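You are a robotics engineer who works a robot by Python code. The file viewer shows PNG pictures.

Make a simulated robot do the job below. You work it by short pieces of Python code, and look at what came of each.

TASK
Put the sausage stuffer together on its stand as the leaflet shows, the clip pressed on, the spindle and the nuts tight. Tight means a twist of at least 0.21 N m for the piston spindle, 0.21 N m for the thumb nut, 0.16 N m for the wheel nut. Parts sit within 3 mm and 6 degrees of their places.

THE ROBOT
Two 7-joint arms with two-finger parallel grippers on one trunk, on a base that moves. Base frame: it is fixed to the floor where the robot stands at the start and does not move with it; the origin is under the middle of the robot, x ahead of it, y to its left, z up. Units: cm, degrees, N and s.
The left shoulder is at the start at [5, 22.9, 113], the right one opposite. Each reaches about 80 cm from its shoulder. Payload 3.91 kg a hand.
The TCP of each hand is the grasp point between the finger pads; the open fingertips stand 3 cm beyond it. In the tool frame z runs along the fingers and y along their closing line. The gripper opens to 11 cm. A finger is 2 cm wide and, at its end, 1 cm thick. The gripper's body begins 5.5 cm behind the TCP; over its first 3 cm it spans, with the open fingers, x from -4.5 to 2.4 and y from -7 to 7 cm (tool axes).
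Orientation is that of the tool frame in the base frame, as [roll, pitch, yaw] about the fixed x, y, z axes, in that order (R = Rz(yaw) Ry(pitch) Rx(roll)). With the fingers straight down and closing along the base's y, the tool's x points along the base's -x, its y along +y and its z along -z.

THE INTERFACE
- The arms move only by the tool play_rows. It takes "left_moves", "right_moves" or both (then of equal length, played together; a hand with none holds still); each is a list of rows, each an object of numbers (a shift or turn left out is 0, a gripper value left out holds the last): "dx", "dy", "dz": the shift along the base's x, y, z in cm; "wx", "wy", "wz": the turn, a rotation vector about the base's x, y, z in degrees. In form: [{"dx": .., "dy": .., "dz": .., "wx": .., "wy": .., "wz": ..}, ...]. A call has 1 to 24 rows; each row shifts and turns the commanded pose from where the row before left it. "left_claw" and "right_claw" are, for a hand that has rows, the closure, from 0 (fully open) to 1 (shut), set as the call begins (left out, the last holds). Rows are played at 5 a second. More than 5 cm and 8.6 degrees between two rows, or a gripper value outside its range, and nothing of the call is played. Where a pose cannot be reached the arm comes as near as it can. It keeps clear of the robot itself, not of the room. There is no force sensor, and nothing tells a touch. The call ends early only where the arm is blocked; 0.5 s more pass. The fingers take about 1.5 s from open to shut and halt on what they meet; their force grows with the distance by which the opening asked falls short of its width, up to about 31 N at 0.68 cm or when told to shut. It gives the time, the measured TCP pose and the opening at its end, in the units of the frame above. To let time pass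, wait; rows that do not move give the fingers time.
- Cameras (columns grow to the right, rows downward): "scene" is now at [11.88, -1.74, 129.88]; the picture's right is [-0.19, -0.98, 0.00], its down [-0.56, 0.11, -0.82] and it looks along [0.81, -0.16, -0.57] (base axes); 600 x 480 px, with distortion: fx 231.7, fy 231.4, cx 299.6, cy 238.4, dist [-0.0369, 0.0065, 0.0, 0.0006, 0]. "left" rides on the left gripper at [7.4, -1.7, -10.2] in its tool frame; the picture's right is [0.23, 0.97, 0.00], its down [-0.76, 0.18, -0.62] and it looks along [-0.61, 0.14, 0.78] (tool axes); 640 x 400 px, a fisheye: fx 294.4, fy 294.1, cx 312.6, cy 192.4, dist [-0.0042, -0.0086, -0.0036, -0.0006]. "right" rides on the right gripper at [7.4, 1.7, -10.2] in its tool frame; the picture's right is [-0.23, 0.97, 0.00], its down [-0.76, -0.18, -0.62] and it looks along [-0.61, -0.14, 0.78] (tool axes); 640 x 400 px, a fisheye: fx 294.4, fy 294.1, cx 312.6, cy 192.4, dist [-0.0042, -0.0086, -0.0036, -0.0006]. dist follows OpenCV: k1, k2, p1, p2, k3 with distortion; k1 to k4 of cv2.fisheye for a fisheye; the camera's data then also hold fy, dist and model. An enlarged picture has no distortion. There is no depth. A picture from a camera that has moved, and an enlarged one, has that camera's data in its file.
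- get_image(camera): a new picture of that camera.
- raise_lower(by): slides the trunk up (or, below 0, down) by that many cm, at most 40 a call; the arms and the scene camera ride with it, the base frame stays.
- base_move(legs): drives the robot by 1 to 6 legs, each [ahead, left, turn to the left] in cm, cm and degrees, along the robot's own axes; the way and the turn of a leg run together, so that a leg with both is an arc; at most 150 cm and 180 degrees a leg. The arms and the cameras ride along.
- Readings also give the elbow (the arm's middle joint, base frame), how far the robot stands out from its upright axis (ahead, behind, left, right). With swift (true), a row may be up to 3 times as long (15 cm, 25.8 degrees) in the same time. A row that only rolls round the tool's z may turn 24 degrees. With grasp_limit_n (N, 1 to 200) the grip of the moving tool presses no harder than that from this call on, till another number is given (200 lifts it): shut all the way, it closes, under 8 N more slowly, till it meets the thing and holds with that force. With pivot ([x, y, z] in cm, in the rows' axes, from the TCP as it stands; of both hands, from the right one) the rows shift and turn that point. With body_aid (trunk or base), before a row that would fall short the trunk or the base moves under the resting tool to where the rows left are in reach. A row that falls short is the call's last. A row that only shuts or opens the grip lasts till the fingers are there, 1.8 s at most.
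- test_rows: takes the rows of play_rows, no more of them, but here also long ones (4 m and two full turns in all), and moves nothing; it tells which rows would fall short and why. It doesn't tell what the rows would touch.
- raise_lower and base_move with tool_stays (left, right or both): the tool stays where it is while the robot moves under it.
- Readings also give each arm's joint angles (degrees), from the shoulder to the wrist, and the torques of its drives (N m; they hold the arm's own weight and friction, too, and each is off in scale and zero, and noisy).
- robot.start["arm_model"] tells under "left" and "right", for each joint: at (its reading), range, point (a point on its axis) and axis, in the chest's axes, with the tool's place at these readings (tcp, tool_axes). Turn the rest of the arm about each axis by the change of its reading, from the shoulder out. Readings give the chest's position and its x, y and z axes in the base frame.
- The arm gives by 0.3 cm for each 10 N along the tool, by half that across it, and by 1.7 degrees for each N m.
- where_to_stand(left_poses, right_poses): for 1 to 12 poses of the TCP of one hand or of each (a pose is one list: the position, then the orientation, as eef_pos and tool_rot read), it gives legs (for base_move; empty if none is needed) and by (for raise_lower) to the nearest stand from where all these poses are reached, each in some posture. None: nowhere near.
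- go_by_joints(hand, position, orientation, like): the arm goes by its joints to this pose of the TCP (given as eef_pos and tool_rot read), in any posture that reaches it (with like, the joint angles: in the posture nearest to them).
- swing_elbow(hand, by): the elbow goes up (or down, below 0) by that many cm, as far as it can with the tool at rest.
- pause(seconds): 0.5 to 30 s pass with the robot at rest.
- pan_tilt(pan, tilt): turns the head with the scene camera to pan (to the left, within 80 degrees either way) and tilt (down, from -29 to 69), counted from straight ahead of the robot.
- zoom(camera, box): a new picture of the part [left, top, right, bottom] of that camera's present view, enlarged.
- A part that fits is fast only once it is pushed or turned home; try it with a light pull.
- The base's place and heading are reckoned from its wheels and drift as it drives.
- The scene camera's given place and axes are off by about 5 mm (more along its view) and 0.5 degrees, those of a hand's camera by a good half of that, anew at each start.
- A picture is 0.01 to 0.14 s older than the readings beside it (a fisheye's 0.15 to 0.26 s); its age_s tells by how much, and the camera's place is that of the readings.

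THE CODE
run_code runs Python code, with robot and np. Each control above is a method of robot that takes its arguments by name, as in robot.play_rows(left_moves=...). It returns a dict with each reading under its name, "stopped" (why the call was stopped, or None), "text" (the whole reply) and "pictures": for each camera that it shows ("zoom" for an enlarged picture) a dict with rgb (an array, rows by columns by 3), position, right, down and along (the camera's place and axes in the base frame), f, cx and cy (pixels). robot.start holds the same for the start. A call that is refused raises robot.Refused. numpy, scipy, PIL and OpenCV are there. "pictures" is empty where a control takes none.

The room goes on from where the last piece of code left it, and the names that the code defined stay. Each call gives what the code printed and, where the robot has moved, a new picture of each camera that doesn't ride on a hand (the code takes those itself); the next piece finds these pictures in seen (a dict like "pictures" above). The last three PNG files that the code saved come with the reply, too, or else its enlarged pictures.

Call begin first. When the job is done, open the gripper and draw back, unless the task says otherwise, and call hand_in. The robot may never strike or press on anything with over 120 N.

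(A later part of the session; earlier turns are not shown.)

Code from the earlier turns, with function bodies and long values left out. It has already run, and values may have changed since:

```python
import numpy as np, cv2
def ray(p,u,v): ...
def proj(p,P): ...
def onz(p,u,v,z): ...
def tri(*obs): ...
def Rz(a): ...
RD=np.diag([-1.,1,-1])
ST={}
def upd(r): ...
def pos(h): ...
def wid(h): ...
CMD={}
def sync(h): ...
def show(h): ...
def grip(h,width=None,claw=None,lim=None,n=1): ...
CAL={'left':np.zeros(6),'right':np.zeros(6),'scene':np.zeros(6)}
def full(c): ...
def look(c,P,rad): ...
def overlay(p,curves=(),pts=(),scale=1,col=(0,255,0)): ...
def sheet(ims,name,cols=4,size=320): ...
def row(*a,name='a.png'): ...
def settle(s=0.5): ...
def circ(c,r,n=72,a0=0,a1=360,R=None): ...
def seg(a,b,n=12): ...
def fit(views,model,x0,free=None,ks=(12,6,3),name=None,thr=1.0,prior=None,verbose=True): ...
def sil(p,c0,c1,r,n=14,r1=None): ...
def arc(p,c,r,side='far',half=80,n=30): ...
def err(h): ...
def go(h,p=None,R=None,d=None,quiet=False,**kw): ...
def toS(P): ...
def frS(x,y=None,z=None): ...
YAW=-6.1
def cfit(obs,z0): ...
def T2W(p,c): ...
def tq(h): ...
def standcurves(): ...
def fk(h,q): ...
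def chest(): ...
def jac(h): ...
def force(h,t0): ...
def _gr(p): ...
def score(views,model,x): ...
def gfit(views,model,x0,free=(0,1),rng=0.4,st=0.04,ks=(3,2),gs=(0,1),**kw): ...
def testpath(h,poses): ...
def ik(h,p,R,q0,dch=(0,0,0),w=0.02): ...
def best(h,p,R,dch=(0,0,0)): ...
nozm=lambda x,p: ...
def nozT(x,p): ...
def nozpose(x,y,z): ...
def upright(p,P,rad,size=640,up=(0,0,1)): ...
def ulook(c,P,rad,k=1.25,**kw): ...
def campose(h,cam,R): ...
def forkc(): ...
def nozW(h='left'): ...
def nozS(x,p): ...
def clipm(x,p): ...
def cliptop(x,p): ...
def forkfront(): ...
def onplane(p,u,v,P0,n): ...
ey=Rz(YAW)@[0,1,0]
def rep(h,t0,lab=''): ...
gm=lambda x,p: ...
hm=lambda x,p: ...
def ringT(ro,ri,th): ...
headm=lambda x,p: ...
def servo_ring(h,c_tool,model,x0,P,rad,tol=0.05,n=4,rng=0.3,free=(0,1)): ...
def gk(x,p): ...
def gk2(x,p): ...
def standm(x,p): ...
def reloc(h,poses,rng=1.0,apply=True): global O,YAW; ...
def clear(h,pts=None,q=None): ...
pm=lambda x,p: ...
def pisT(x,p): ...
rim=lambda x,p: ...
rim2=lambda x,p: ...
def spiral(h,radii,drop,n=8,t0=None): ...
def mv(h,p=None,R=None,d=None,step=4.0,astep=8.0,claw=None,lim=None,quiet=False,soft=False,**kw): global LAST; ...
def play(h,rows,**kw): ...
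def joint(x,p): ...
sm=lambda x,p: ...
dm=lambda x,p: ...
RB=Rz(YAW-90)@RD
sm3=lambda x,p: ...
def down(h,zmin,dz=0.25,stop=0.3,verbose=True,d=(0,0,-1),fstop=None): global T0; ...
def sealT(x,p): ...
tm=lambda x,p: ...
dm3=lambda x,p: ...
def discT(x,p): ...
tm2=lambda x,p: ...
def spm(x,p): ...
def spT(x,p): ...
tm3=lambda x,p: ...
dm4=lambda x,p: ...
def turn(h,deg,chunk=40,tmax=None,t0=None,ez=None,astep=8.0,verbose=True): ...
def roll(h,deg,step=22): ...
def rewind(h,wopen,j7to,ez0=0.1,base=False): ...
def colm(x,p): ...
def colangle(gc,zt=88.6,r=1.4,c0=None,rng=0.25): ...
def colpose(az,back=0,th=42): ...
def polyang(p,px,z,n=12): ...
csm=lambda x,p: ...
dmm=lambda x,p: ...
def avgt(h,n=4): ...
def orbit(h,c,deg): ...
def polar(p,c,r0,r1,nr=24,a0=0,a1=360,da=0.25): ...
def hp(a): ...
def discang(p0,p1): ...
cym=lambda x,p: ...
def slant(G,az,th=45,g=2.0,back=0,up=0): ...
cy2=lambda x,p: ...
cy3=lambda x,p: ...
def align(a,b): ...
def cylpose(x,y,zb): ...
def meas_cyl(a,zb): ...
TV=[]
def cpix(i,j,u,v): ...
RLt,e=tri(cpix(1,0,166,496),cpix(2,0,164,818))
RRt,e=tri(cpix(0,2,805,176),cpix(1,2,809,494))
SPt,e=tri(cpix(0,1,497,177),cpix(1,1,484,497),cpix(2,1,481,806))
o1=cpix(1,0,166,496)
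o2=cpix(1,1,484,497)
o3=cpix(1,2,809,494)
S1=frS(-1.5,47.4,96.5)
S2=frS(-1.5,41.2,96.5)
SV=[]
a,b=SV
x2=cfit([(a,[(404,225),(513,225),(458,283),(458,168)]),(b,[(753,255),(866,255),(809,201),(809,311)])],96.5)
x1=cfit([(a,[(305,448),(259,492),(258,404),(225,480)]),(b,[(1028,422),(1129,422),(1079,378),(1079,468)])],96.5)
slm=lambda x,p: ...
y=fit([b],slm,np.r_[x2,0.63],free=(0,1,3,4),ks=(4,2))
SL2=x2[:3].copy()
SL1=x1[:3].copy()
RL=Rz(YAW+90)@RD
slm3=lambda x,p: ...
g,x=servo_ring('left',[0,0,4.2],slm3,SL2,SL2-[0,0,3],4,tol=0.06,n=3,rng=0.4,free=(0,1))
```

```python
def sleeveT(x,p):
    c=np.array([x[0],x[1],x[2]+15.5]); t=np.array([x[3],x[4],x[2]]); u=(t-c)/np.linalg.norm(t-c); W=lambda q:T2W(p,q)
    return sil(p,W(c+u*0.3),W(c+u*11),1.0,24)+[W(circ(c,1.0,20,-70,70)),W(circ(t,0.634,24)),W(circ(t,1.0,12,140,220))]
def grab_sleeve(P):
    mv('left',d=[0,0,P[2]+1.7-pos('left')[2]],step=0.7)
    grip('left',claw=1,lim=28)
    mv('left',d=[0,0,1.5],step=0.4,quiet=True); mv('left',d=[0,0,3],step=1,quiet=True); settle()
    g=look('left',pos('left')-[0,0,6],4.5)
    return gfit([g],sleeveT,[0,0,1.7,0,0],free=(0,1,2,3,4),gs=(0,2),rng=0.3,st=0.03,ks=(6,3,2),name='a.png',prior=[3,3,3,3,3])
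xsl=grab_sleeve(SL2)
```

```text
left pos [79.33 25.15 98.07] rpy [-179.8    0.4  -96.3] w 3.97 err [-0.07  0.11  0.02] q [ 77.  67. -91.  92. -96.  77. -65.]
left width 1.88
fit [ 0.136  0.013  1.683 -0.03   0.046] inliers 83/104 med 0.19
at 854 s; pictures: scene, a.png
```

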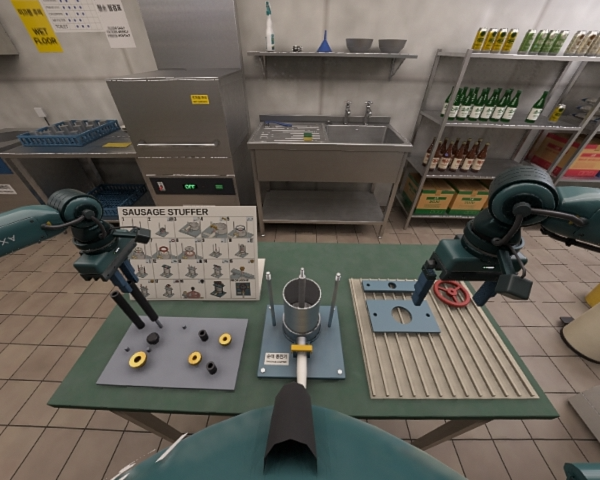

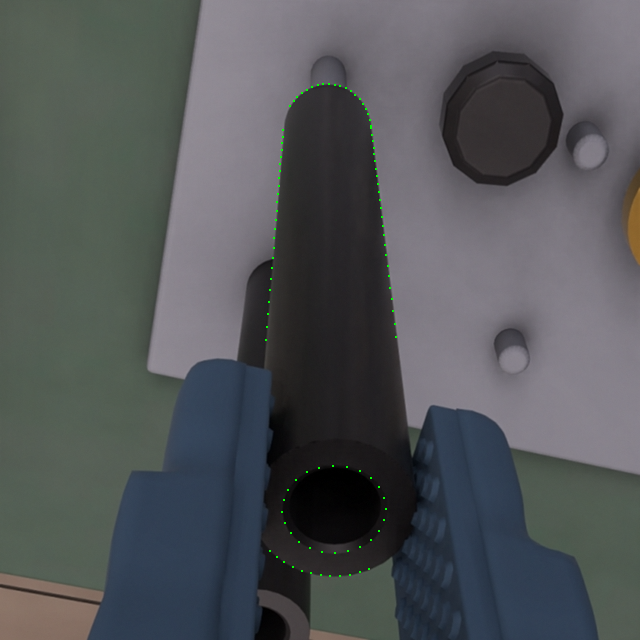

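```python
def sleeve_pose(xs,rody,zb,yaw=90):
    c=np.array([xs[0],xs[1],xs[2]+15.5]); t=np.array([xs[3],xs[4],xs[2]]); u=(t-c)/np.linalg.norm(t-c)
    R=Rz(YAW+yaw)@RD; R=align(R@u,np.array([0,0,1.]))@R
    return frS(0,rody,zb)-R@c,R
def lateral(p,P,z0,z1,r,rng=0.5):
    v=np.array(P)-p['position']; v[2]=0; v/=np.linalg.norm(v); w=np.array([-v[1],v[0],0])
    m=lambda x,q:sil(q,np.r_[(P+w*x[0])[:2],z0],np.r_[(P+w*x[0])[:2],z1],r,20)
    s=max((score([p],m,[a]),a) for a in np.arange(-rng,rng,0.015))[1]
    x=fit([p],m,[s],ks=(3,2),verbose=False); return x[0],w,m(x,p)
p,R=sleeve_pose(xsl,-8,104.4)
t=testpath('left',[(pos('left')*[1,1,0]+[0,0,124],RL),(p+[0,0,2.5],R),(p,R),(p-[0,0,23],R)])
mv('left',pos('left')*[1,1,0]+[-2,-2,124],step=3,quiet=True)
mv('left',p+[0,0,2.5],R,step=3,quiet=True); go('left',p,R,step=1)
def check_sleeve(rody,zb):
    settle(); P=frS(0,rody,103.8)
    s=ulook('scene',P,3,k=1.3); g=look('left',P-[0,0,2],3.5)
    a,w,c1=lateral(s,P,zb+0.4,zb+2.5,1.0); b,w,c2=lateral(s,P,100.8,101.9,0.5); d=(b-a)*w
    a2,w2,c3=lateral(g,P,zb+0.2,zb+6,1.0); b2,w2,c4=lateral(g,P,90,98,0.5)
    A=np.array([w[:2],w2[:2]]); d=np.linalg.solve(A,[b-a,b2-a2]); print('lat',round(b-a,3),round(b2-a2,3),'d',d)
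    row(overlay(s,c1+c2),overlay(g,c3+c4)); return np.r_[d,0]
d=check_sleeve(-8,104.4)
```

```text
9 every row is in reach
left [ 75.65 -23.83 121.63] err [ 0.02 -0.03  0.05] [ 0.17 -0.14 -0.19] w 1.88 q [109.  -6. -91.  61. -72.  97. -22.]
lat 0.004 -0.133 d [ 0.14 -0.05]
at 861 s; pictures: scene, a.png
```

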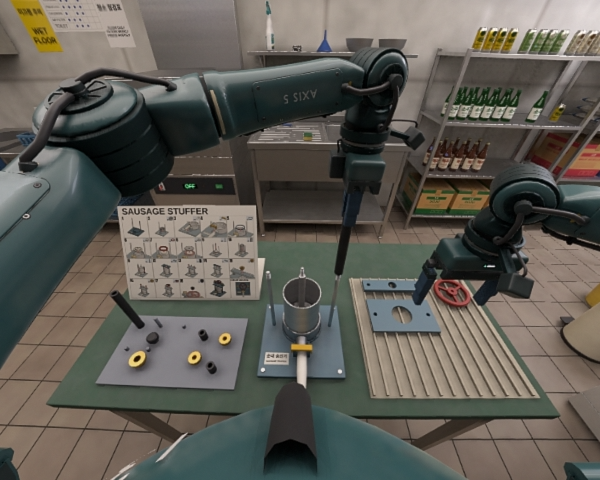

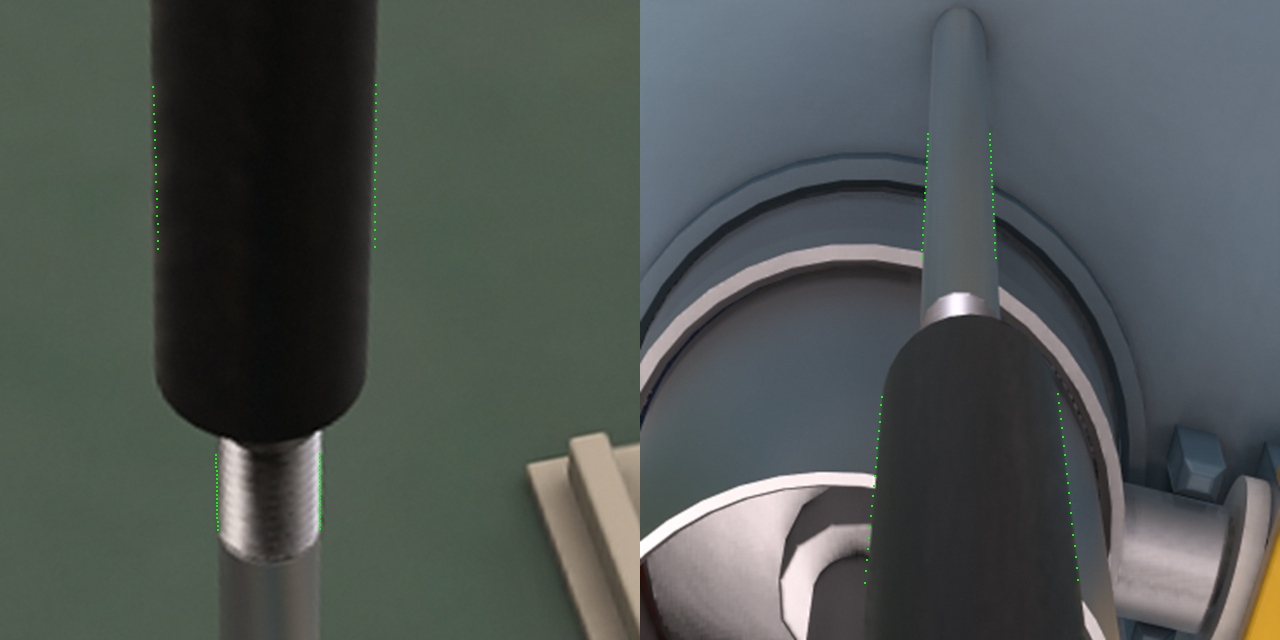

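```python
def lateral(p,P,z0,z1,r,rng=0.5):
    v=np.array(P)-p['position']; v[2]=0; v/=np.linalg.norm(v); w=np.array([-v[1],v[0],0])
    m=lambda x,q:sil(q,np.r_[(P+w*x[0])[:2],z0],np.r_[(P+w*x[0])[:2],z1],x[1],20)
    s=max((score([p],m,[a,rr]),a,rr) for a in np.arange(-rng,rng,0.015) for rr in r*np.array([0.94,0.97,1,1.03,1.06]))
    x=fit([p],m,s[1:],ks=(4,3),verbose=False); return x[0],w,m(x,p)
def check_sleeve(rody,zb,r=1.0,zs=(99,100.3),zh=(92,99)):
    settle(); P=frS(0,rody,103.8)
    s=ulook('scene',P-[0,0,1],3.5,k=1.3); g=look('left',P-[0,0,2],3.5)
    a,w,c1=lateral(s,P,zb+0.1,zb+1.2,r); b,w,c2=lateral(s,P,*zs,0.5)
    a2,w2,c3=lateral(g,P,zb+0.1,zb+2,r); b2,w2,c4=lateral(g,P,*zh,0.5)
    A=np.array([w[:2],w2[:2]]); d=np.linalg.solve(A,[b-a,b2-a2]); print('lat',round(b-a,3),round(b2-a2,3),'d',d)
    row(overlay(s,c1+c2),overlay(g,c3+c4)); return np.r_[d,0]
mv('left',d=[0.12,-0.11,-0.15],quiet=True)
d=check_sleeve(-8,104.3)
```

```text
lat 0.009 -0.024 d [0.02 0.  ]
at 862 s; pictures: scene, a.png
```

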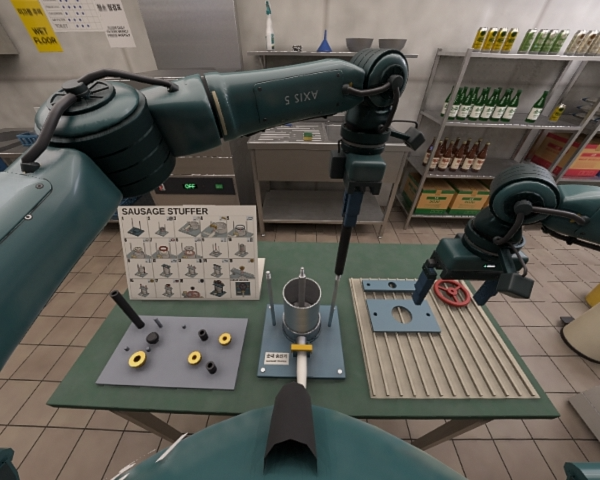

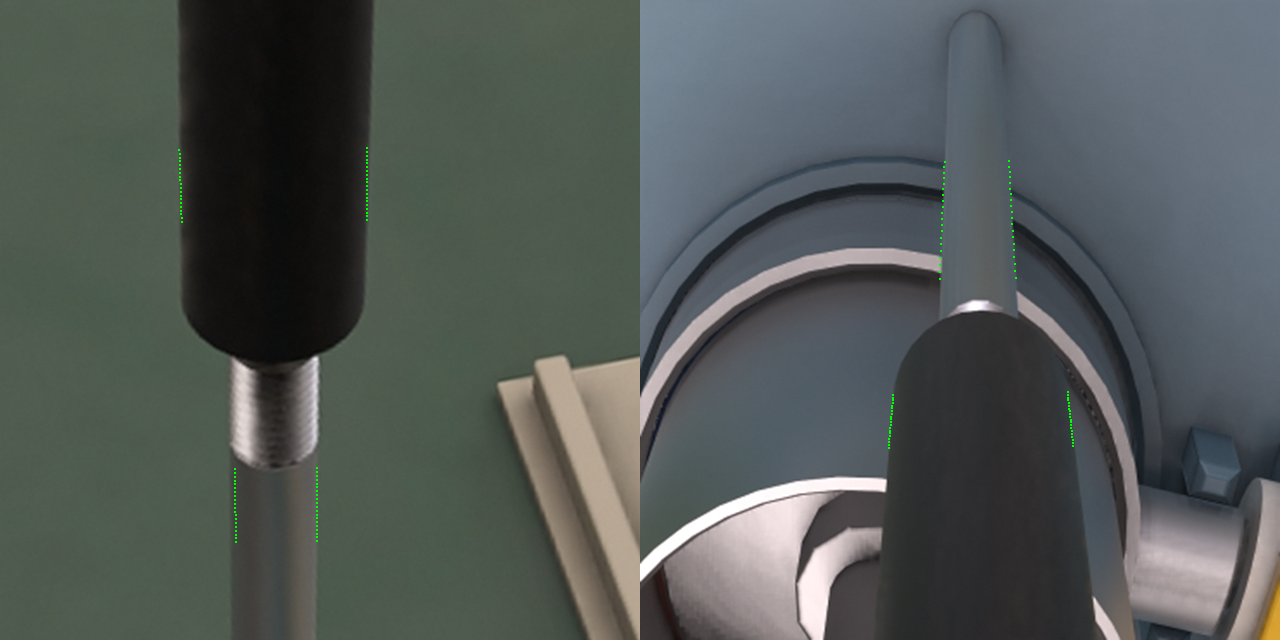

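```python
def slide(h,z1,dz=1.0,stop=0.4):
    while CMD[h][0][2]>z1+1e-6:
        mv(h,d=[0,0,-min(dz,CMD[h][0][2]-z1)],quiet=True); e,w=err(h); print('%.1f'%pos(h)[2],e,w,end=' | ')
        if e[2]>stop: print('resist'); return False
    print(); return True
hit=down('left',119.9,dz=0.2,stop=0.3,fstop=3)
if not hit and slide('left',99.2,dz=1.5):
    down('left',98.0,dz=0.15,stop=0.25,fstop=3)
settle(); row(ulook('scene',frS(0,-8,92),14))
```

```text
z 121.19 e [-0.09  0.08 -0.04] w [ 0.17 -0.14 -0.19] F [-0. -0. -0.]
z 121.14 e [-0.25  0.01  0.11] w [ 0.17 -0.14 -0.19] F [ 0.2 -0.7  1.1]
z 120.87 e [-0.19 -0.03  0.04] w [ 0.17 -0.14 -0.19] F [-0.1 -0.4  0.9]
z 120.76 e [-0.12  0.03  0.13] w [ 0.17 -0.14 -0.19] F [ 0.4 -0.7  0.9]
z 120.45 e [-0.2   0.08  0.02] w [ 0.17 -0.14 -0.19] F [ 0.2 -0.4  1.1]
z 120.26 e [-0.35 -0.06  0.03] w [ 0.17 -0.14 -0.19] F [ 0.3 -0.5  1. ]
z 120.07 e [-0.19  0.08  0.04] w [ 0.17 -0.14 -0.19] F [ 0.  -0.4  0.6]
z 120.07 e [-0.19  0.09  0.17] w [ 0.17 -0.14 -0.19] F [ 0.1 -0.   0.9]
118.6 [-0.07  0.04  0.19] [0.09 0.07 0.01] | 117.0 [-0.3   0.11  0.14] [ 0.18 -0.04 -0.09] | 115.5 [-0.35  0.1   0.09] [ 0.18 -0.04 -0.09] | 114.1 [-0.29  0.    0.21] [ 0.27 -0.15  0.01] | 112.6 [-0.23 -0.1   0.22] [ 0.18 -0.04  0.01] | 111.2 [-0.16 -0.03  0.32] [ 0.17 -0.14 -0.09] | 109.6 [-0.17  0.07  0.16] [ 0.07 -0.13 -0.09] | 108.1 [-0.24  0.09  0.2 ] [ 0.07 -0.13 -0.09] | 106.6 [-0.19  0.06  0.18] [ 0.07 -0.13 -0.09] | 105.0 [-0.38  0.17  0.1 ] [ 0.06 -0.23  0.01] | 103.5 [-0.27  0.18  0.15] [ 0.17 -0.14 -0.09] | 102.1 [-0.22  0.12  0.21] [ 0.27 -0.15 -0.09] | 100.4 [-0.29  0.11  0.04] [ 0.17 -0.14 -0.09] | 99.2 [-0.2   0.08  0.04] [ 0.18 -0.04  0.11] | 
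z 99.08 e [-0.2   0.07  0.03] w [ 0.17 -0.14  0.11] F [-0. -0. -0.]
z 98.95 e [-0.22 -0.02  0.05] w [ 0.17 -0.14 -0.09] F [0.1 0.1 0.2]
z 98.92 e [-0.04 -0.03  0.17] w [ 0.17 -0.14 -0.09] F [ 0.1 -0.   0.1]
z 98.78 e [-0.17  0.1   0.18] w [ 0.17 -0.14 -0.09] F [ 0.3 -0.1  0. ]
z 98.53 e [-0.21  0.14  0.08] w [ 0.17 -0.14 -0.09] F [ 0.3  0.1 -0. ]
z 98.35 e [-0.3   0.05  0.05] w [ 0.17 -0.14 -0.09] F [-0.1  0.2  0.1]
z 98.34 e [-0.3   0.04  0.19] w [ 0.17 -0.14 -0.09] F [0.1 0.3 2.1]
z 98.34 e [-0.31  0.04  0.34] w [ 0.17 -0.14 -0.09] F [-0.6  1.4  7.7]
at 879 s; pictures: scene, a.png
```

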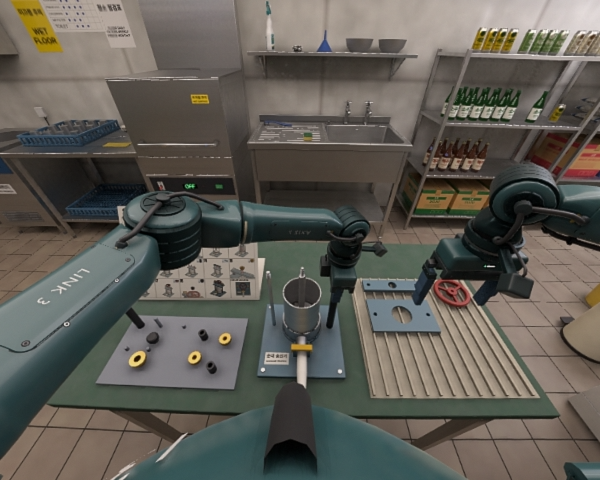

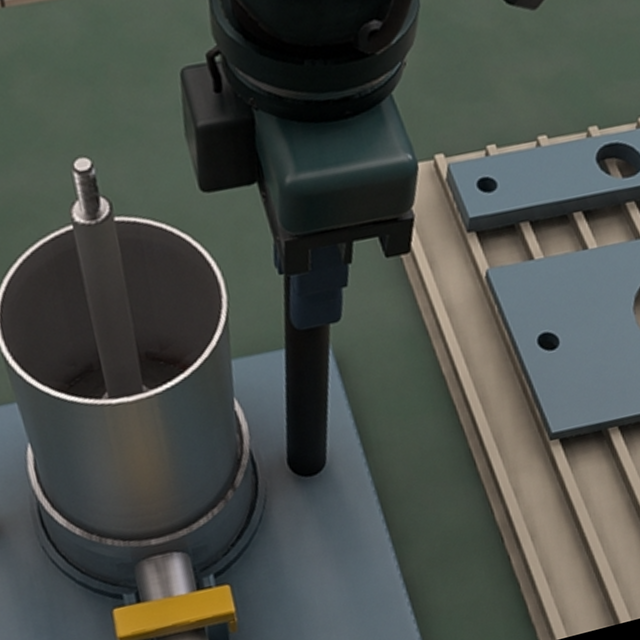

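```python
mv('left',d=[0,0,0.28],quiet=True); grip('left',4)
mv('left',d=[0,0,13],step=2,quiet=True)
go('left',frS(-2,20,113),RL,step=4,quiet=True)
mv('left',SL1+[0,0,12],step=4,quiet=True)
go('left',SL1+[0,0,4.2],RL,step=2)
g,x=servo_ring('left',[0,0,4.2],slm3,SL1,SL1-[0,0,3],4,tol=0.06,n=3,rng=0.4,free=(0,1))
row(overlay(g,slm3(x,g)))
```

```text
left width 3.99
left [ 79.94  30.92 100.7 ] err [-0.1  -0.04  0.05] [ 0.37 -0.34 -0.09] w 3.99 q [  90.   70. -103.   86.  -90.   76.  -75.]
target [-1.51 46.97 96.45] off [-0.07  0.12] z 100.71 w [ 0.27 -0.33 -0.09]
target [-1.55 46.91 96.45] off [0.02 0.13] z 100.69 w [ 0.27 -0.33 -0.09]
target [-1.42 46.89 96.45] off [ 0.01 -0.  ] z 100.77 w [ 0.37 -0.34 -0.19]
at 892 s; pictures: scene, a.png
```

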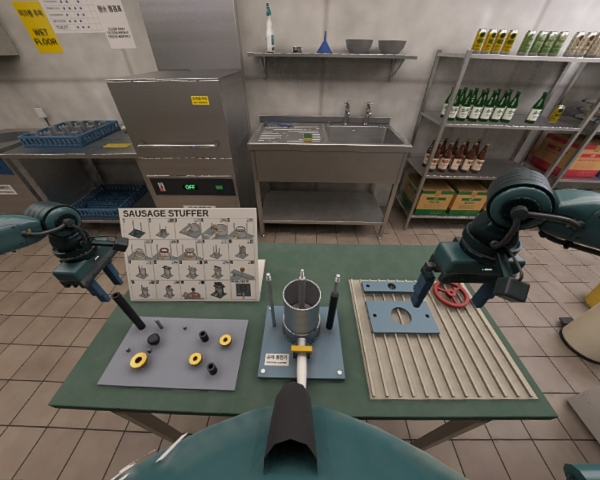

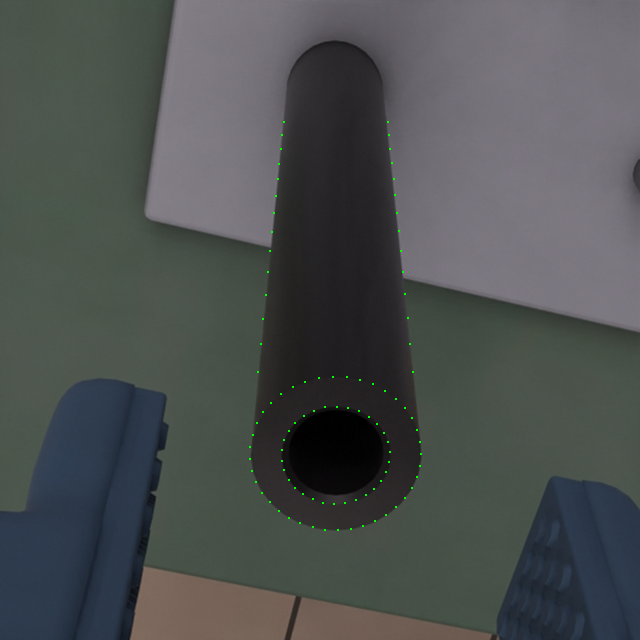

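```python
xsl=grab_sleeve(SL1)
p,R=sleeve_pose(xsl,8,104.3,yaw=270)
mv('left',pos('left')*[1,1,0]+[-3,-6,123],step=3,quiet=True)
mv('left',frS(-2,24,124),Rz(YAW+180)@RD,step=3,quiet=True)
mv('left',p+[0,0,2.5],R,step=3,quiet=True); go('left',p,R,step=1)
d=check_sleeve(8,104.3)
if np.abs(d).max()>0.05:
    mv('left',d=d*0.9,quiet=True); d=check_sleeve(8,104.3)
```

```text
left pos [79.95 31.03 97.92] rpy [-179.7    0.4  -96.3] w 3.99 err [-0.05 -0.14 -0.12] q [  86.   70. -103.   85.  -90.   73.  -75.]
left width 1.86
fit [ 0.034  0.053  1.889 -0.167  0.058] inliers 82/104 med 0.16
left [ 77.26  -7.67 121.63] err [ 0.01 -0.03 -0.06] [0.17 0.2  0.01] w 1.86 q [ 118.   22. -104.   87.  -63.   88.  151.]
lat -0.927 -0.031 d [ 0.09 -0.92]
lat -0.13 -0.34 d [-0.32 -0.16]
at 910 s; pictures: scene, a.png
```

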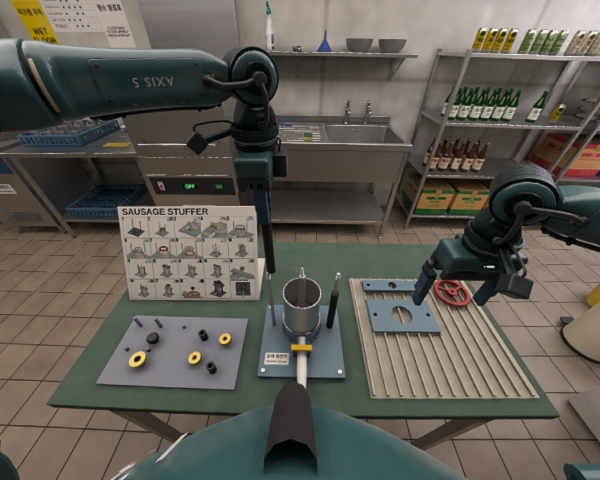

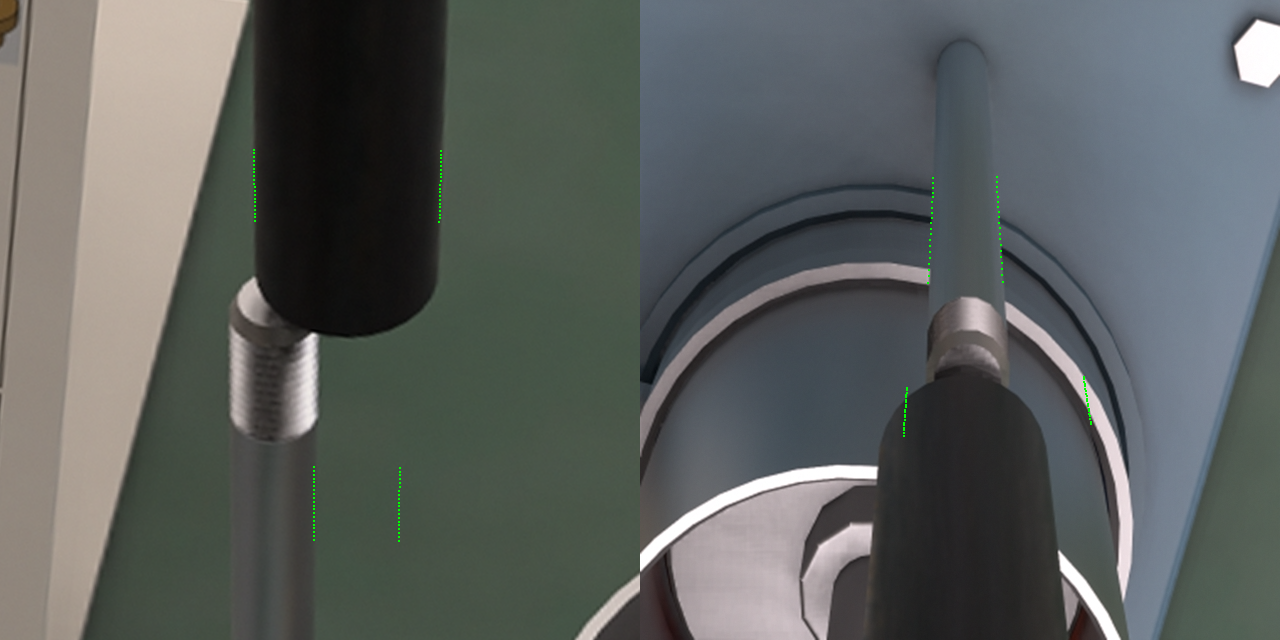

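```python
mv('left',p,R,quiet=True); settle()
s=look('scene',frS(0,0,95),14)
def rodsm(x,q):
    o=[]
    for sy in (8,-8): o+=sil(q,frS(0,sy,98)+ey*x[0],frS(0,sy,101.5)+ey*x[0],0.5,10)
    o+=sil(q,frS(0,-8,83)+ey*x[0],frS(0,-8,95)+ey*x[0],1.0,20)
    return o
sc=max((score([s],rodsm,[a]),a) for a in np.arange(-1,1,0.02)); print(sc)
CAL['scene'][0]+=sc[1]
d=check_sleeve(8,104.4)
```

```text
(np.float64(323.5497305751165), np.float64(0.5800000000000014))
lat 0.018 0.013 d [0.01 0.02]
at 912 s; pictures: scene, a.png
```

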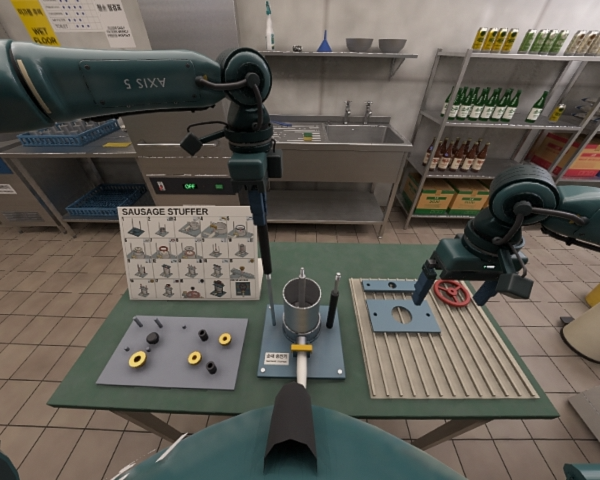

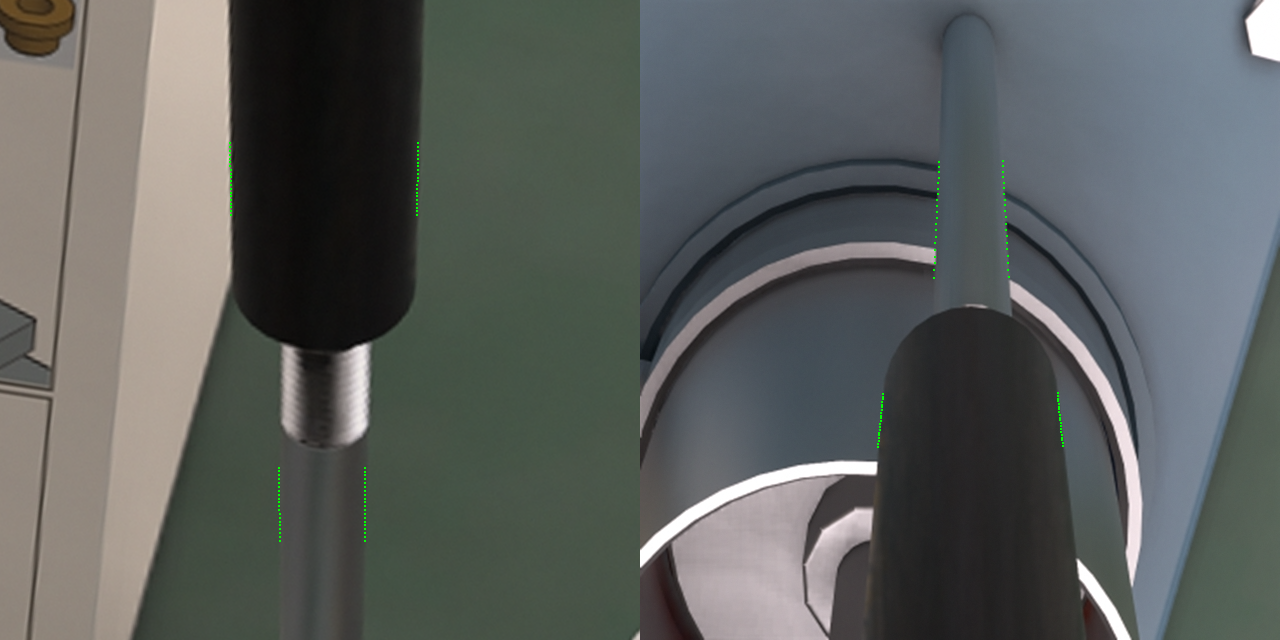

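```python
upd(robot.pause(seconds=0.5))
print(toS(pos('left')), wid('left'))
hit=down('left',120.1,dz=0.2,stop=0.3,fstop=3)
print(hit, toS(pos('left')), err('left'))
```

```text
[ -0.     8.11 121.59] 1.86
z 121.33 e [ 0.06  0.   -0.16] w [0.17 0.2  0.01] F [-0. -0. -0.]
z 121.19 e [ 0.05 -0.07 -0.1 ] w [0.17 0.2  0.01] F [ 0.1 -0.   0.2]
z 120.93 e [-0.1  -0.03 -0.16] w [0.17 0.2  0.01] F [ 0.4 -0.1  0.1]
z 120.66 e [-0.05 -0.06 -0.23] w [0.17 0.2  0.01] F [-1.8  1.5 -1. ]
z 120.69 e [ 0.06 -0.05  0.  ] w [0.17 0.2  0.01] F [ 0.1 -0.1 -0.1]
z 120.41 e [ 0.02 -0.23 -0.08] w [0.16 0.1  0.01] F [-0.7  1.2 -0.5]
z 120.20 e [ 0.01 -0.02 -0.09] w [0.17 0.2  0.01] F [ 0.  -0.1 -0.2]
z 119.97 e [-0.11 -0.03 -0.13] w [0.17 0.2  0.01] F [-0.1  1.1  0.2]
False [ -0.17   8.15 119.97] (array([-0.11, -0.03, -0.13]), array([0.17, 0.2 , 0.01]))
at 916 s; pictures: scene
```

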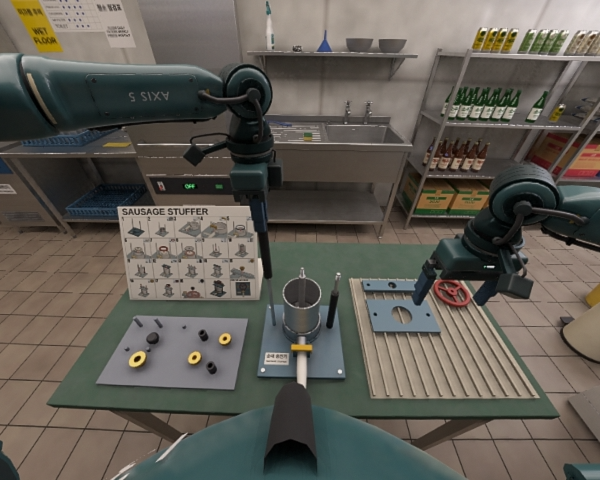

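```python
slide('left',99.4,dz=1.5)
print(toS(pos('left')), err('left'))
hit=down('left',98.1,dz=0.15,stop=0.25,fstop=3)
print(hit, toS(pos('left')), err('left'))
```

```text
118.4 [-0.04  0.01 -0.19] [0.17 0.2  0.01] | 117.0 [-0.03 -0.1  -0.08] [0.17 0.2  0.01] | 115.5 [-0.02 -0.04 -0.05] [0.17 0.2  0.01] | 114.0 [-0.13  0.01 -0.05] [-0.08 -0.27 -0.19] | 112.5 [-0.07 -0.04 -0.14] [ 0.15  0.   -0.09] | 110.9 [ 0.06 -0.12 -0.18] [ 0.26  0.09 -0.09] | 109.3 [ 0.02 -0.07 -0.29] [ 0.15  0.   -0.19] | 108.1 [-0.09 -0.2  -0.01] [-0.1  -0.37 -0.19] | 106.5 [ 0.01 -0.05 -0.05] [-0.19 -0.36 -0.18] | 104.9 [ 0.05 -0.07 -0.16] [-0.06 -0.08 -0.19] | 103.4 [ 0.05 -0.18 -0.18] [-0.05  0.02 -0.19] | 102.0 [ 0.02 -0.07 -0.09] [-0.15  0.04 -0.29] | 100.5 [-0.02 -0.07 -0.06] [-0.27 -0.15 -0.19] | 99.5 [-0.1  -0.11  0.1 ] [-0.27 -0.15 -0.09] | 
[-0.15  8.07 99.5 ] (array([-0.1 , -0.11,  0.1 ]), array([-0.27, -0.15, -0.09]))
z 99.21 e [-0.   -0.08 -0.04] w [-0.16 -0.06 -0.09] F [-0. -0. -0.]
z 99.07 e [-0.04 -0.21 -0.03] w [-0.17 -0.16 -0.19] F [-0.5 -0.1  0.8]
z 98.98 e [-0.12 -0.02  0.03] w [-0.27 -0.15 -0.19] F [ 0.3 -0.2 -0.2]
z 98.79 e [-0.04 -0.07 -0.01] w [-0.27 -0.15 -0.19] F [-0.2 -0.4 -0.1]
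z 98.61 e [-0.07 -0.16 -0.04] w [-0.16 -0.06 -0.19] F [-0.5 -1.1 -0.6]
z 98.57 e [-0.08 -0.18  0.07] w [ 0.04 -0.09 -0.19] F [-0.6  0.5 -0.3]
z 98.57 e [-0.08 -0.18  0.22] w [ 0.04 -0.09 -0.19] F [-2.1 -0.7  3.2]
z 98.56 e [-0.1  -0.21  0.36] w [ 0.03 -0.19 -0.19] F [-0.2  1.2  6.8]
True [-0.14  7.97 98.56] (array([-0.1 , -0.21,  0.36]), array([ 0.03, -0.19, -0.19]))
at 929 s; pictures: scene
```

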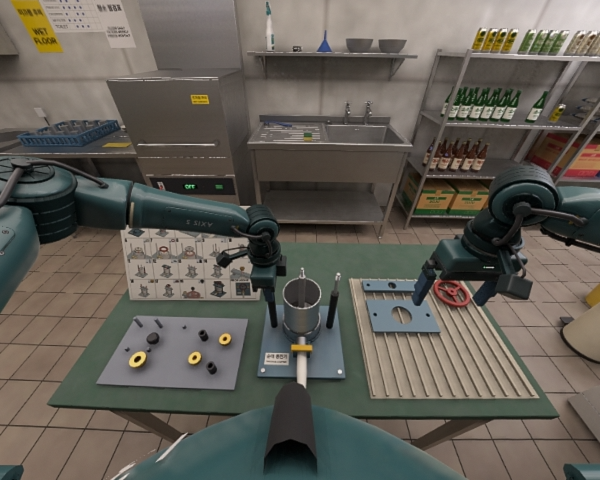

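```python
mv('left',d=[0,0,0.3])
grip('left',4)
mv('left',d=[0,0,13])
print(toS(pos('left')), ST['left'] if False else '')
```

```text
left pos [77.15 -7.84 98.56] rpy [179.8   0.7  83.7] w 1.86 err [-0.1  -0.2   0.06] q [  98.   20. -117.   91.  -83.   64.  157.]
left width 3.98
left pos [ 77.18  -7.8  111.31] rpy [179.7   0.8  83.7] w 3.98 err [-0.07 -0.16 -0.19] q [ 110.   23. -109.   94.  -72.   77.  155.]
[ -0.11   8.03 111.31] 
at 932 s; pictures: scene
```

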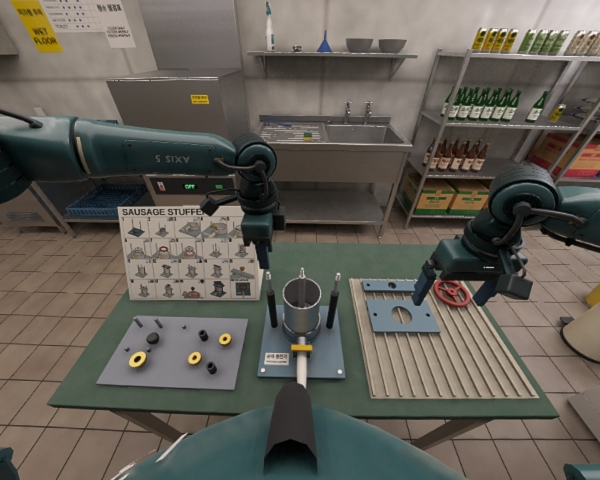

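```python
mv('left',frS(-8,26,113))
z1=robot.zoom(camera='scene',box=[115,245,195,305])['pictures']['zoom']
z2=robot.zoom(camera='scene',box=[185,245,265,305])['pictures']['zoom']
z3=robot.zoom(camera='scene',box=[350,260,480,350])['pictures']['zoom']
from PIL import Image
for i,z in enumerate([z1,z2,z3]):
    Image.fromarray(z['rgb']).save(f'z{i}.png'); print(z['rgb'].shape)
```

```text
left pos [ 71.26  10.87 112.77] rpy [179.9   0.6  83.7] w 3.98 err [ 0.01 -0.04 -0.23] q [ 120.   59. -116.  119.  -76.   83.  145.]
(479, 600, 3)
(479, 600, 3)
(479, 600, 3)
at 933 s; pictures: scene, z0.png, z1.png, z2.png
```

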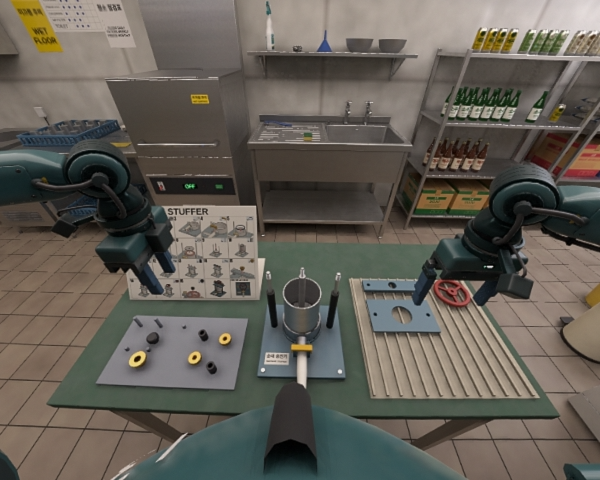

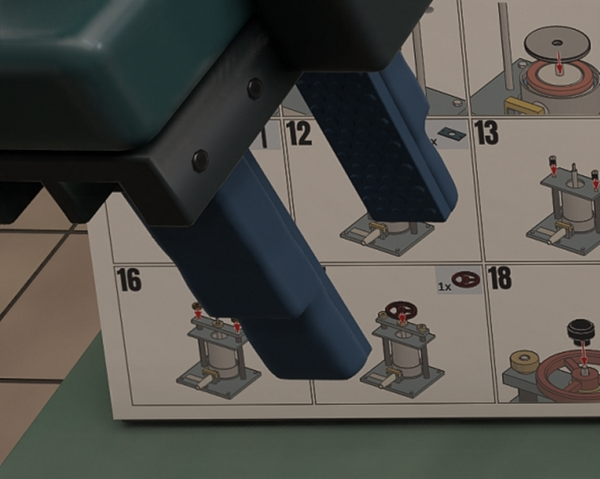

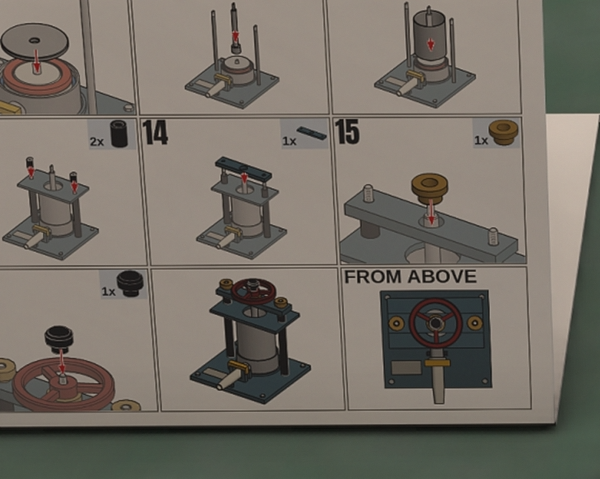

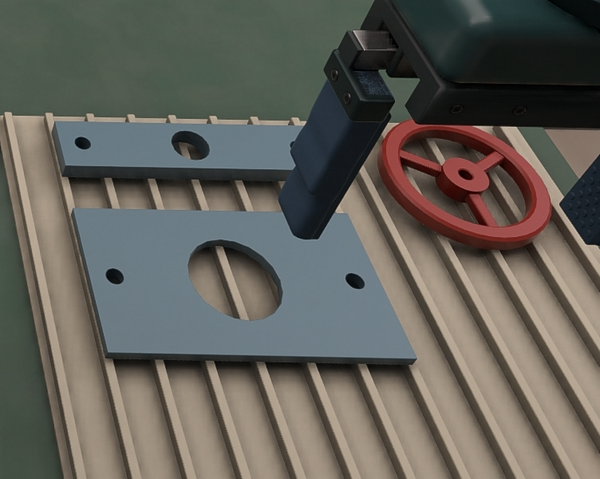

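```python
import inspect
print(toS(pos('right')), toS(pos('left')))
mv('right',frS(-3,-36,104),Rz(YAW)@RD)
settle()
g=full('right'); Image.fromarray(g['rgb']).save('a.png')
```

```text
[-10.21 -26.33 111.15] [ -7.99  25.96 112.77]
right pos [ 69.75 -51.22 104.03] rpy [-179.8   -0.1  173.9] w 10.54 err [0.13 0.05 0.03] q [  90.   71.  -97.  103.  -92.   84. -147.]
at 935 s; pictures: scene, a.png
```

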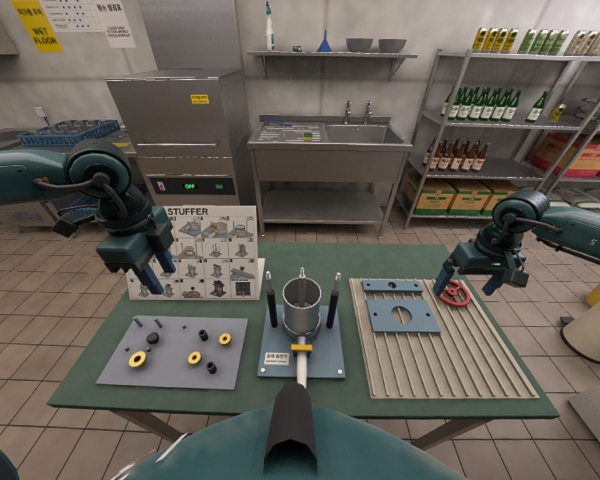

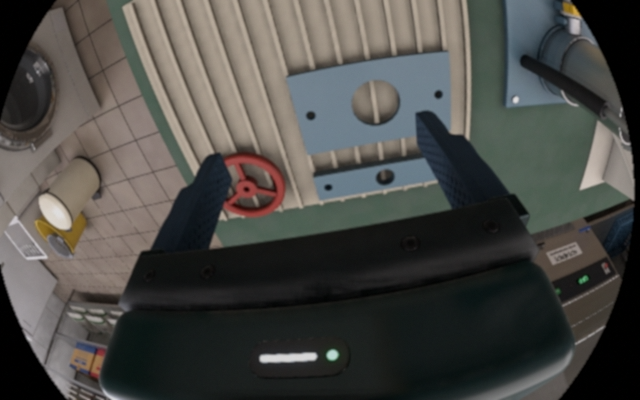

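```python
mv('right',frS(1,-31,102),quiet=True); grip('right',11); settle()
P=frS(3.6,-29.8,82)
g1=look('right',P,13); s1=look('scene',P,13)
row(overlay(g1),overlay(s1))
print(g1['rgb'].shape, s1['rgb'].shape)
```

```text
right width 10.99
(640, 640, 3) (479, 600, 3)
at 937 s; pictures: scene, a.png
```

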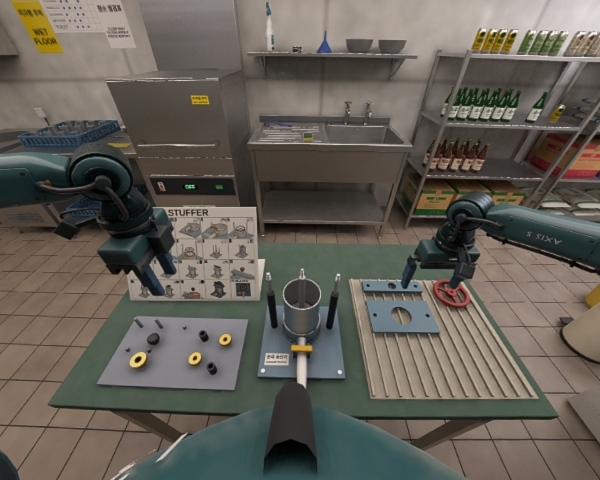

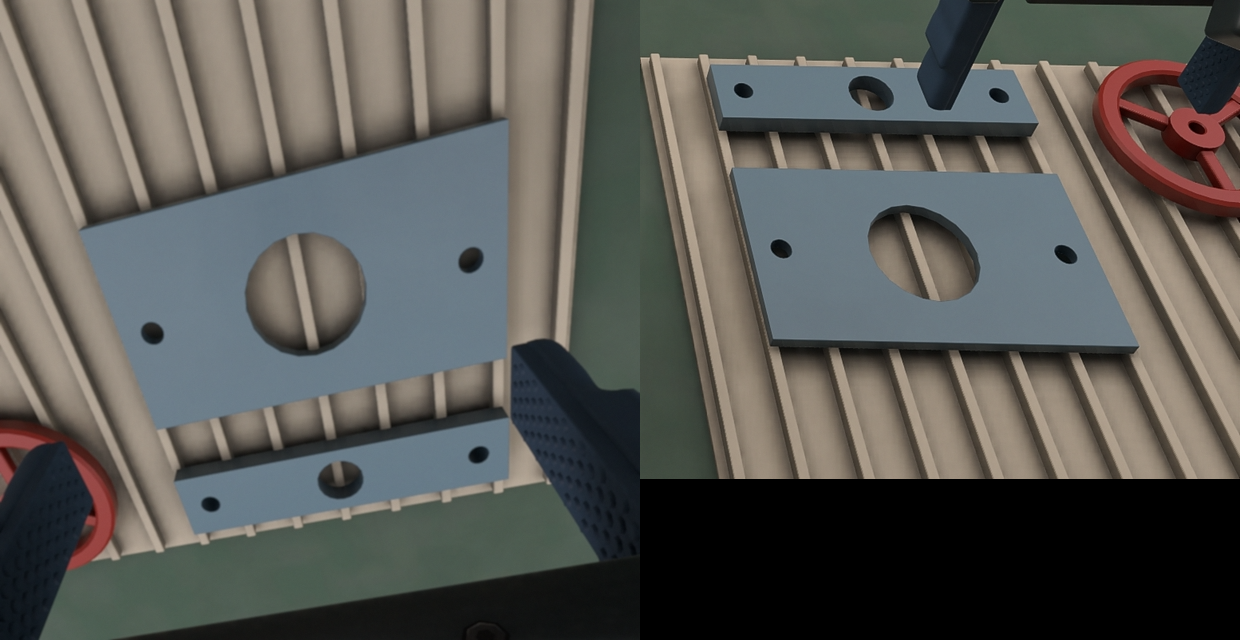

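```python
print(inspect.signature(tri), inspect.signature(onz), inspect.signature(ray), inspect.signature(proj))
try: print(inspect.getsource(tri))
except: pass
pr={'holeL':((471,260),(141,248)),'holeR':((152,333),(426,254)),'cNL':((507,121),(131,340)),'cNR':((81,231),(498,348)),'cFL':((508,358),(94,168)),'cFR':((158,429),(418,173)),
'bL':((478,455),(103,90)),'bR':((210,504),(358,95)),'bC':((340,480),(231,93))}
for k,(a,b) in pr.items():
    for z in (82,82.7):
        print(k,z,toS(onz(g1,a,z)),toS(onz(s1,b,z)))
```

```text
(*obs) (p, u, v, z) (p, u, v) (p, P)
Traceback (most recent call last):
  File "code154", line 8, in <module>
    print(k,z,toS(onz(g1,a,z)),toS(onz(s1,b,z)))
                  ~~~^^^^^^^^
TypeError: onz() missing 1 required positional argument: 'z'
at 937 s; pictures: none, as the robot has not moved
```

```python
for k,(a,b) in pr.items():
    for z in (82,82.7):
        print(k,z,toS(onz(g1,*a,z)),toS(onz(s1,*b,z)))
```

```text
holeL 82 [  3.38 -22.05  82.  ] [  2.73 -21.5   82.  ]
holeL 82.7 [  3.15 -22.22  82.7 ] [  2.3  -21.25  82.7 ]
holeR 82 [  3.34 -38.04  82.  ] [  2.59 -37.16  82.  ]
holeR 82.7 [  3.12 -37.84  82.7 ] [  2.16 -36.73  82.7 ]
cNL 82 [ -1.91 -20.42  82.  ] [ -2.64 -19.72  82.  ]
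cNL 82.7 [ -2.01 -20.63  82.7 ] [ -3.01 -19.49  82.7 ]
cNR 82 [ -1.96 -39.59  82.  ] [ -2.79 -38.66  82.  ]
cNR 82.7 [ -2.07 -39.35  82.7 ] [ -3.16 -38.22  82.7 ]
cFL 82 [  8.77 -20.31  82.  ] [  7.93 -19.97  82.  ]
cFL 82.7 [  8.42 -20.52  82.7 ] [  7.44 -19.74  82.7 ]
cFR 82 [  8.69 -39.62  82.  ] [  7.87 -38.86  82.  ]
cFR 82.7 [  8.34 -39.39  82.7 ] [  7.38 -38.42  82.7 ]
bL 82 [ 14.47 -21.98  82.  ] [ 13.69 -21.72  82.  ]
bL 82.7 [ 13.99 -22.14  82.7 ] [ 13.13 -21.47  82.7 ]
bR 82 [ 14.42 -38.25  82.  ] [ 13.53 -37.46  82.  ]
bR 82.7 [ 13.94 -38.05  82.7 ] [ 12.98 -37.03  82.7 ]
bC 82 [ 14.43 -30.1   82.  ] [ 13.57 -29.62  82.  ]
bC 82.7 [ 13.95 -30.08  82.7 ] [ 13.02 -29.28  82.7 ]
at 937 s; pictures: none, as the robot has not moved
```

```python
mv('right',frS(3.4,-26,103),RB,quiet=True); settle()
g2=look('right',P,13)
def platem(x,p):
    c=x[:3]; R=Rz(x[3]); a,b,rc,rh,s=x[4:9]
    L=lambda u,v:c+R@[u,v,0]
    o=[circ(c,rc,48),circ(L(0,s),rh,16),circ(L(0,-s),rh,16)]
    for (u0,v0,u1,v1) in[(a,-b,a,b),(-a,-b,-a,b),(-a,b,a,b),(-a,-b,a,-b)]:
        A,B=L(u0,v0),L(u1,v1); o.append(seg(A+(B-A)*0.05,B-(B-A)*0.05,24))
    return o
x0=np.r_[frS(3.36,-30.04,82),YAW,5.33,9.6,3.0,0.6,8.0]
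row(overlay(g1,platem(x0,g1)),overlay(g2,platem(x0,g2)))
show('right')
```

```text
right pos [ 77.07 -41.96 102.89] rpy [-179.8    0.3   83.8] w 10.99 err [ 0.02  0.05 -0.11] q [ 87.  51. -95.  92. -92.  83. -47.]
at 940 s; pictures: scene, a.png
```

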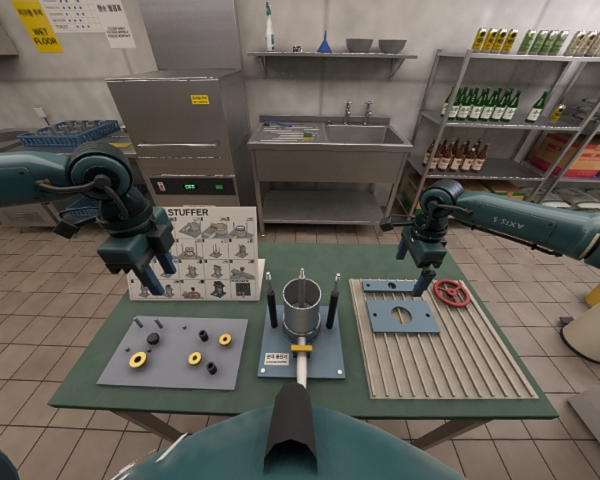

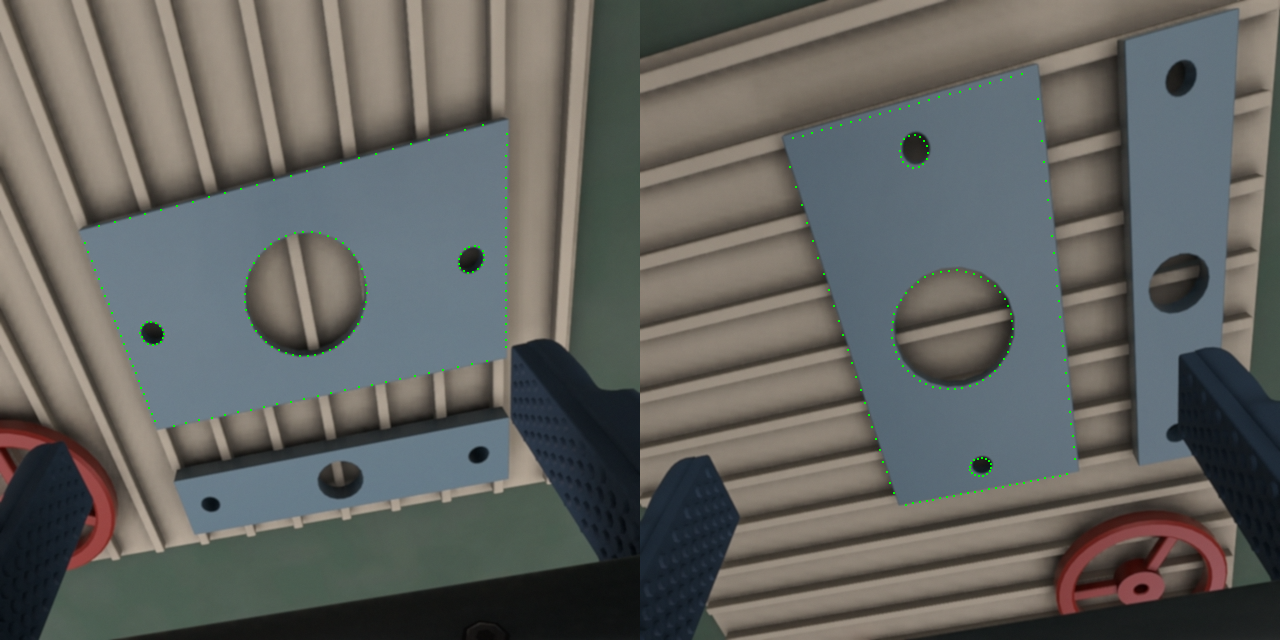

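```python
xp=fit([g1,g2],platem,x0,ks=(8,5,3),name='a.png'); print(toS(xp[:3]),xp[3]-YAW,xp[4:])
for g in (g1,g2):
    x=fit([g],platem,xp,free=(0,1,3,4,5,6,7,8),ks=(5,3),verbose=False); print(toS(x[:3]),x[3]-YAW,x[4:])
```

```text
fit [ 76.676 -46.047  81.631  -6.163   5.417   9.777   3.016   0.568   8.075] inliers 298/352 med 0.30
[  3.46 -30.06  81.63] -0.05311225564534805 [5.42 9.78 3.02 0.57 8.07]
[  3.47 -30.07  81.63] -0.09845234037926964 [5.43 9.79 3.02 0.57 8.08]
[  3.44 -30.04  81.63] 0.002219269729237361 [5.41 9.76 3.02 0.57 8.07]
at 940 s; pictures: a.png
```

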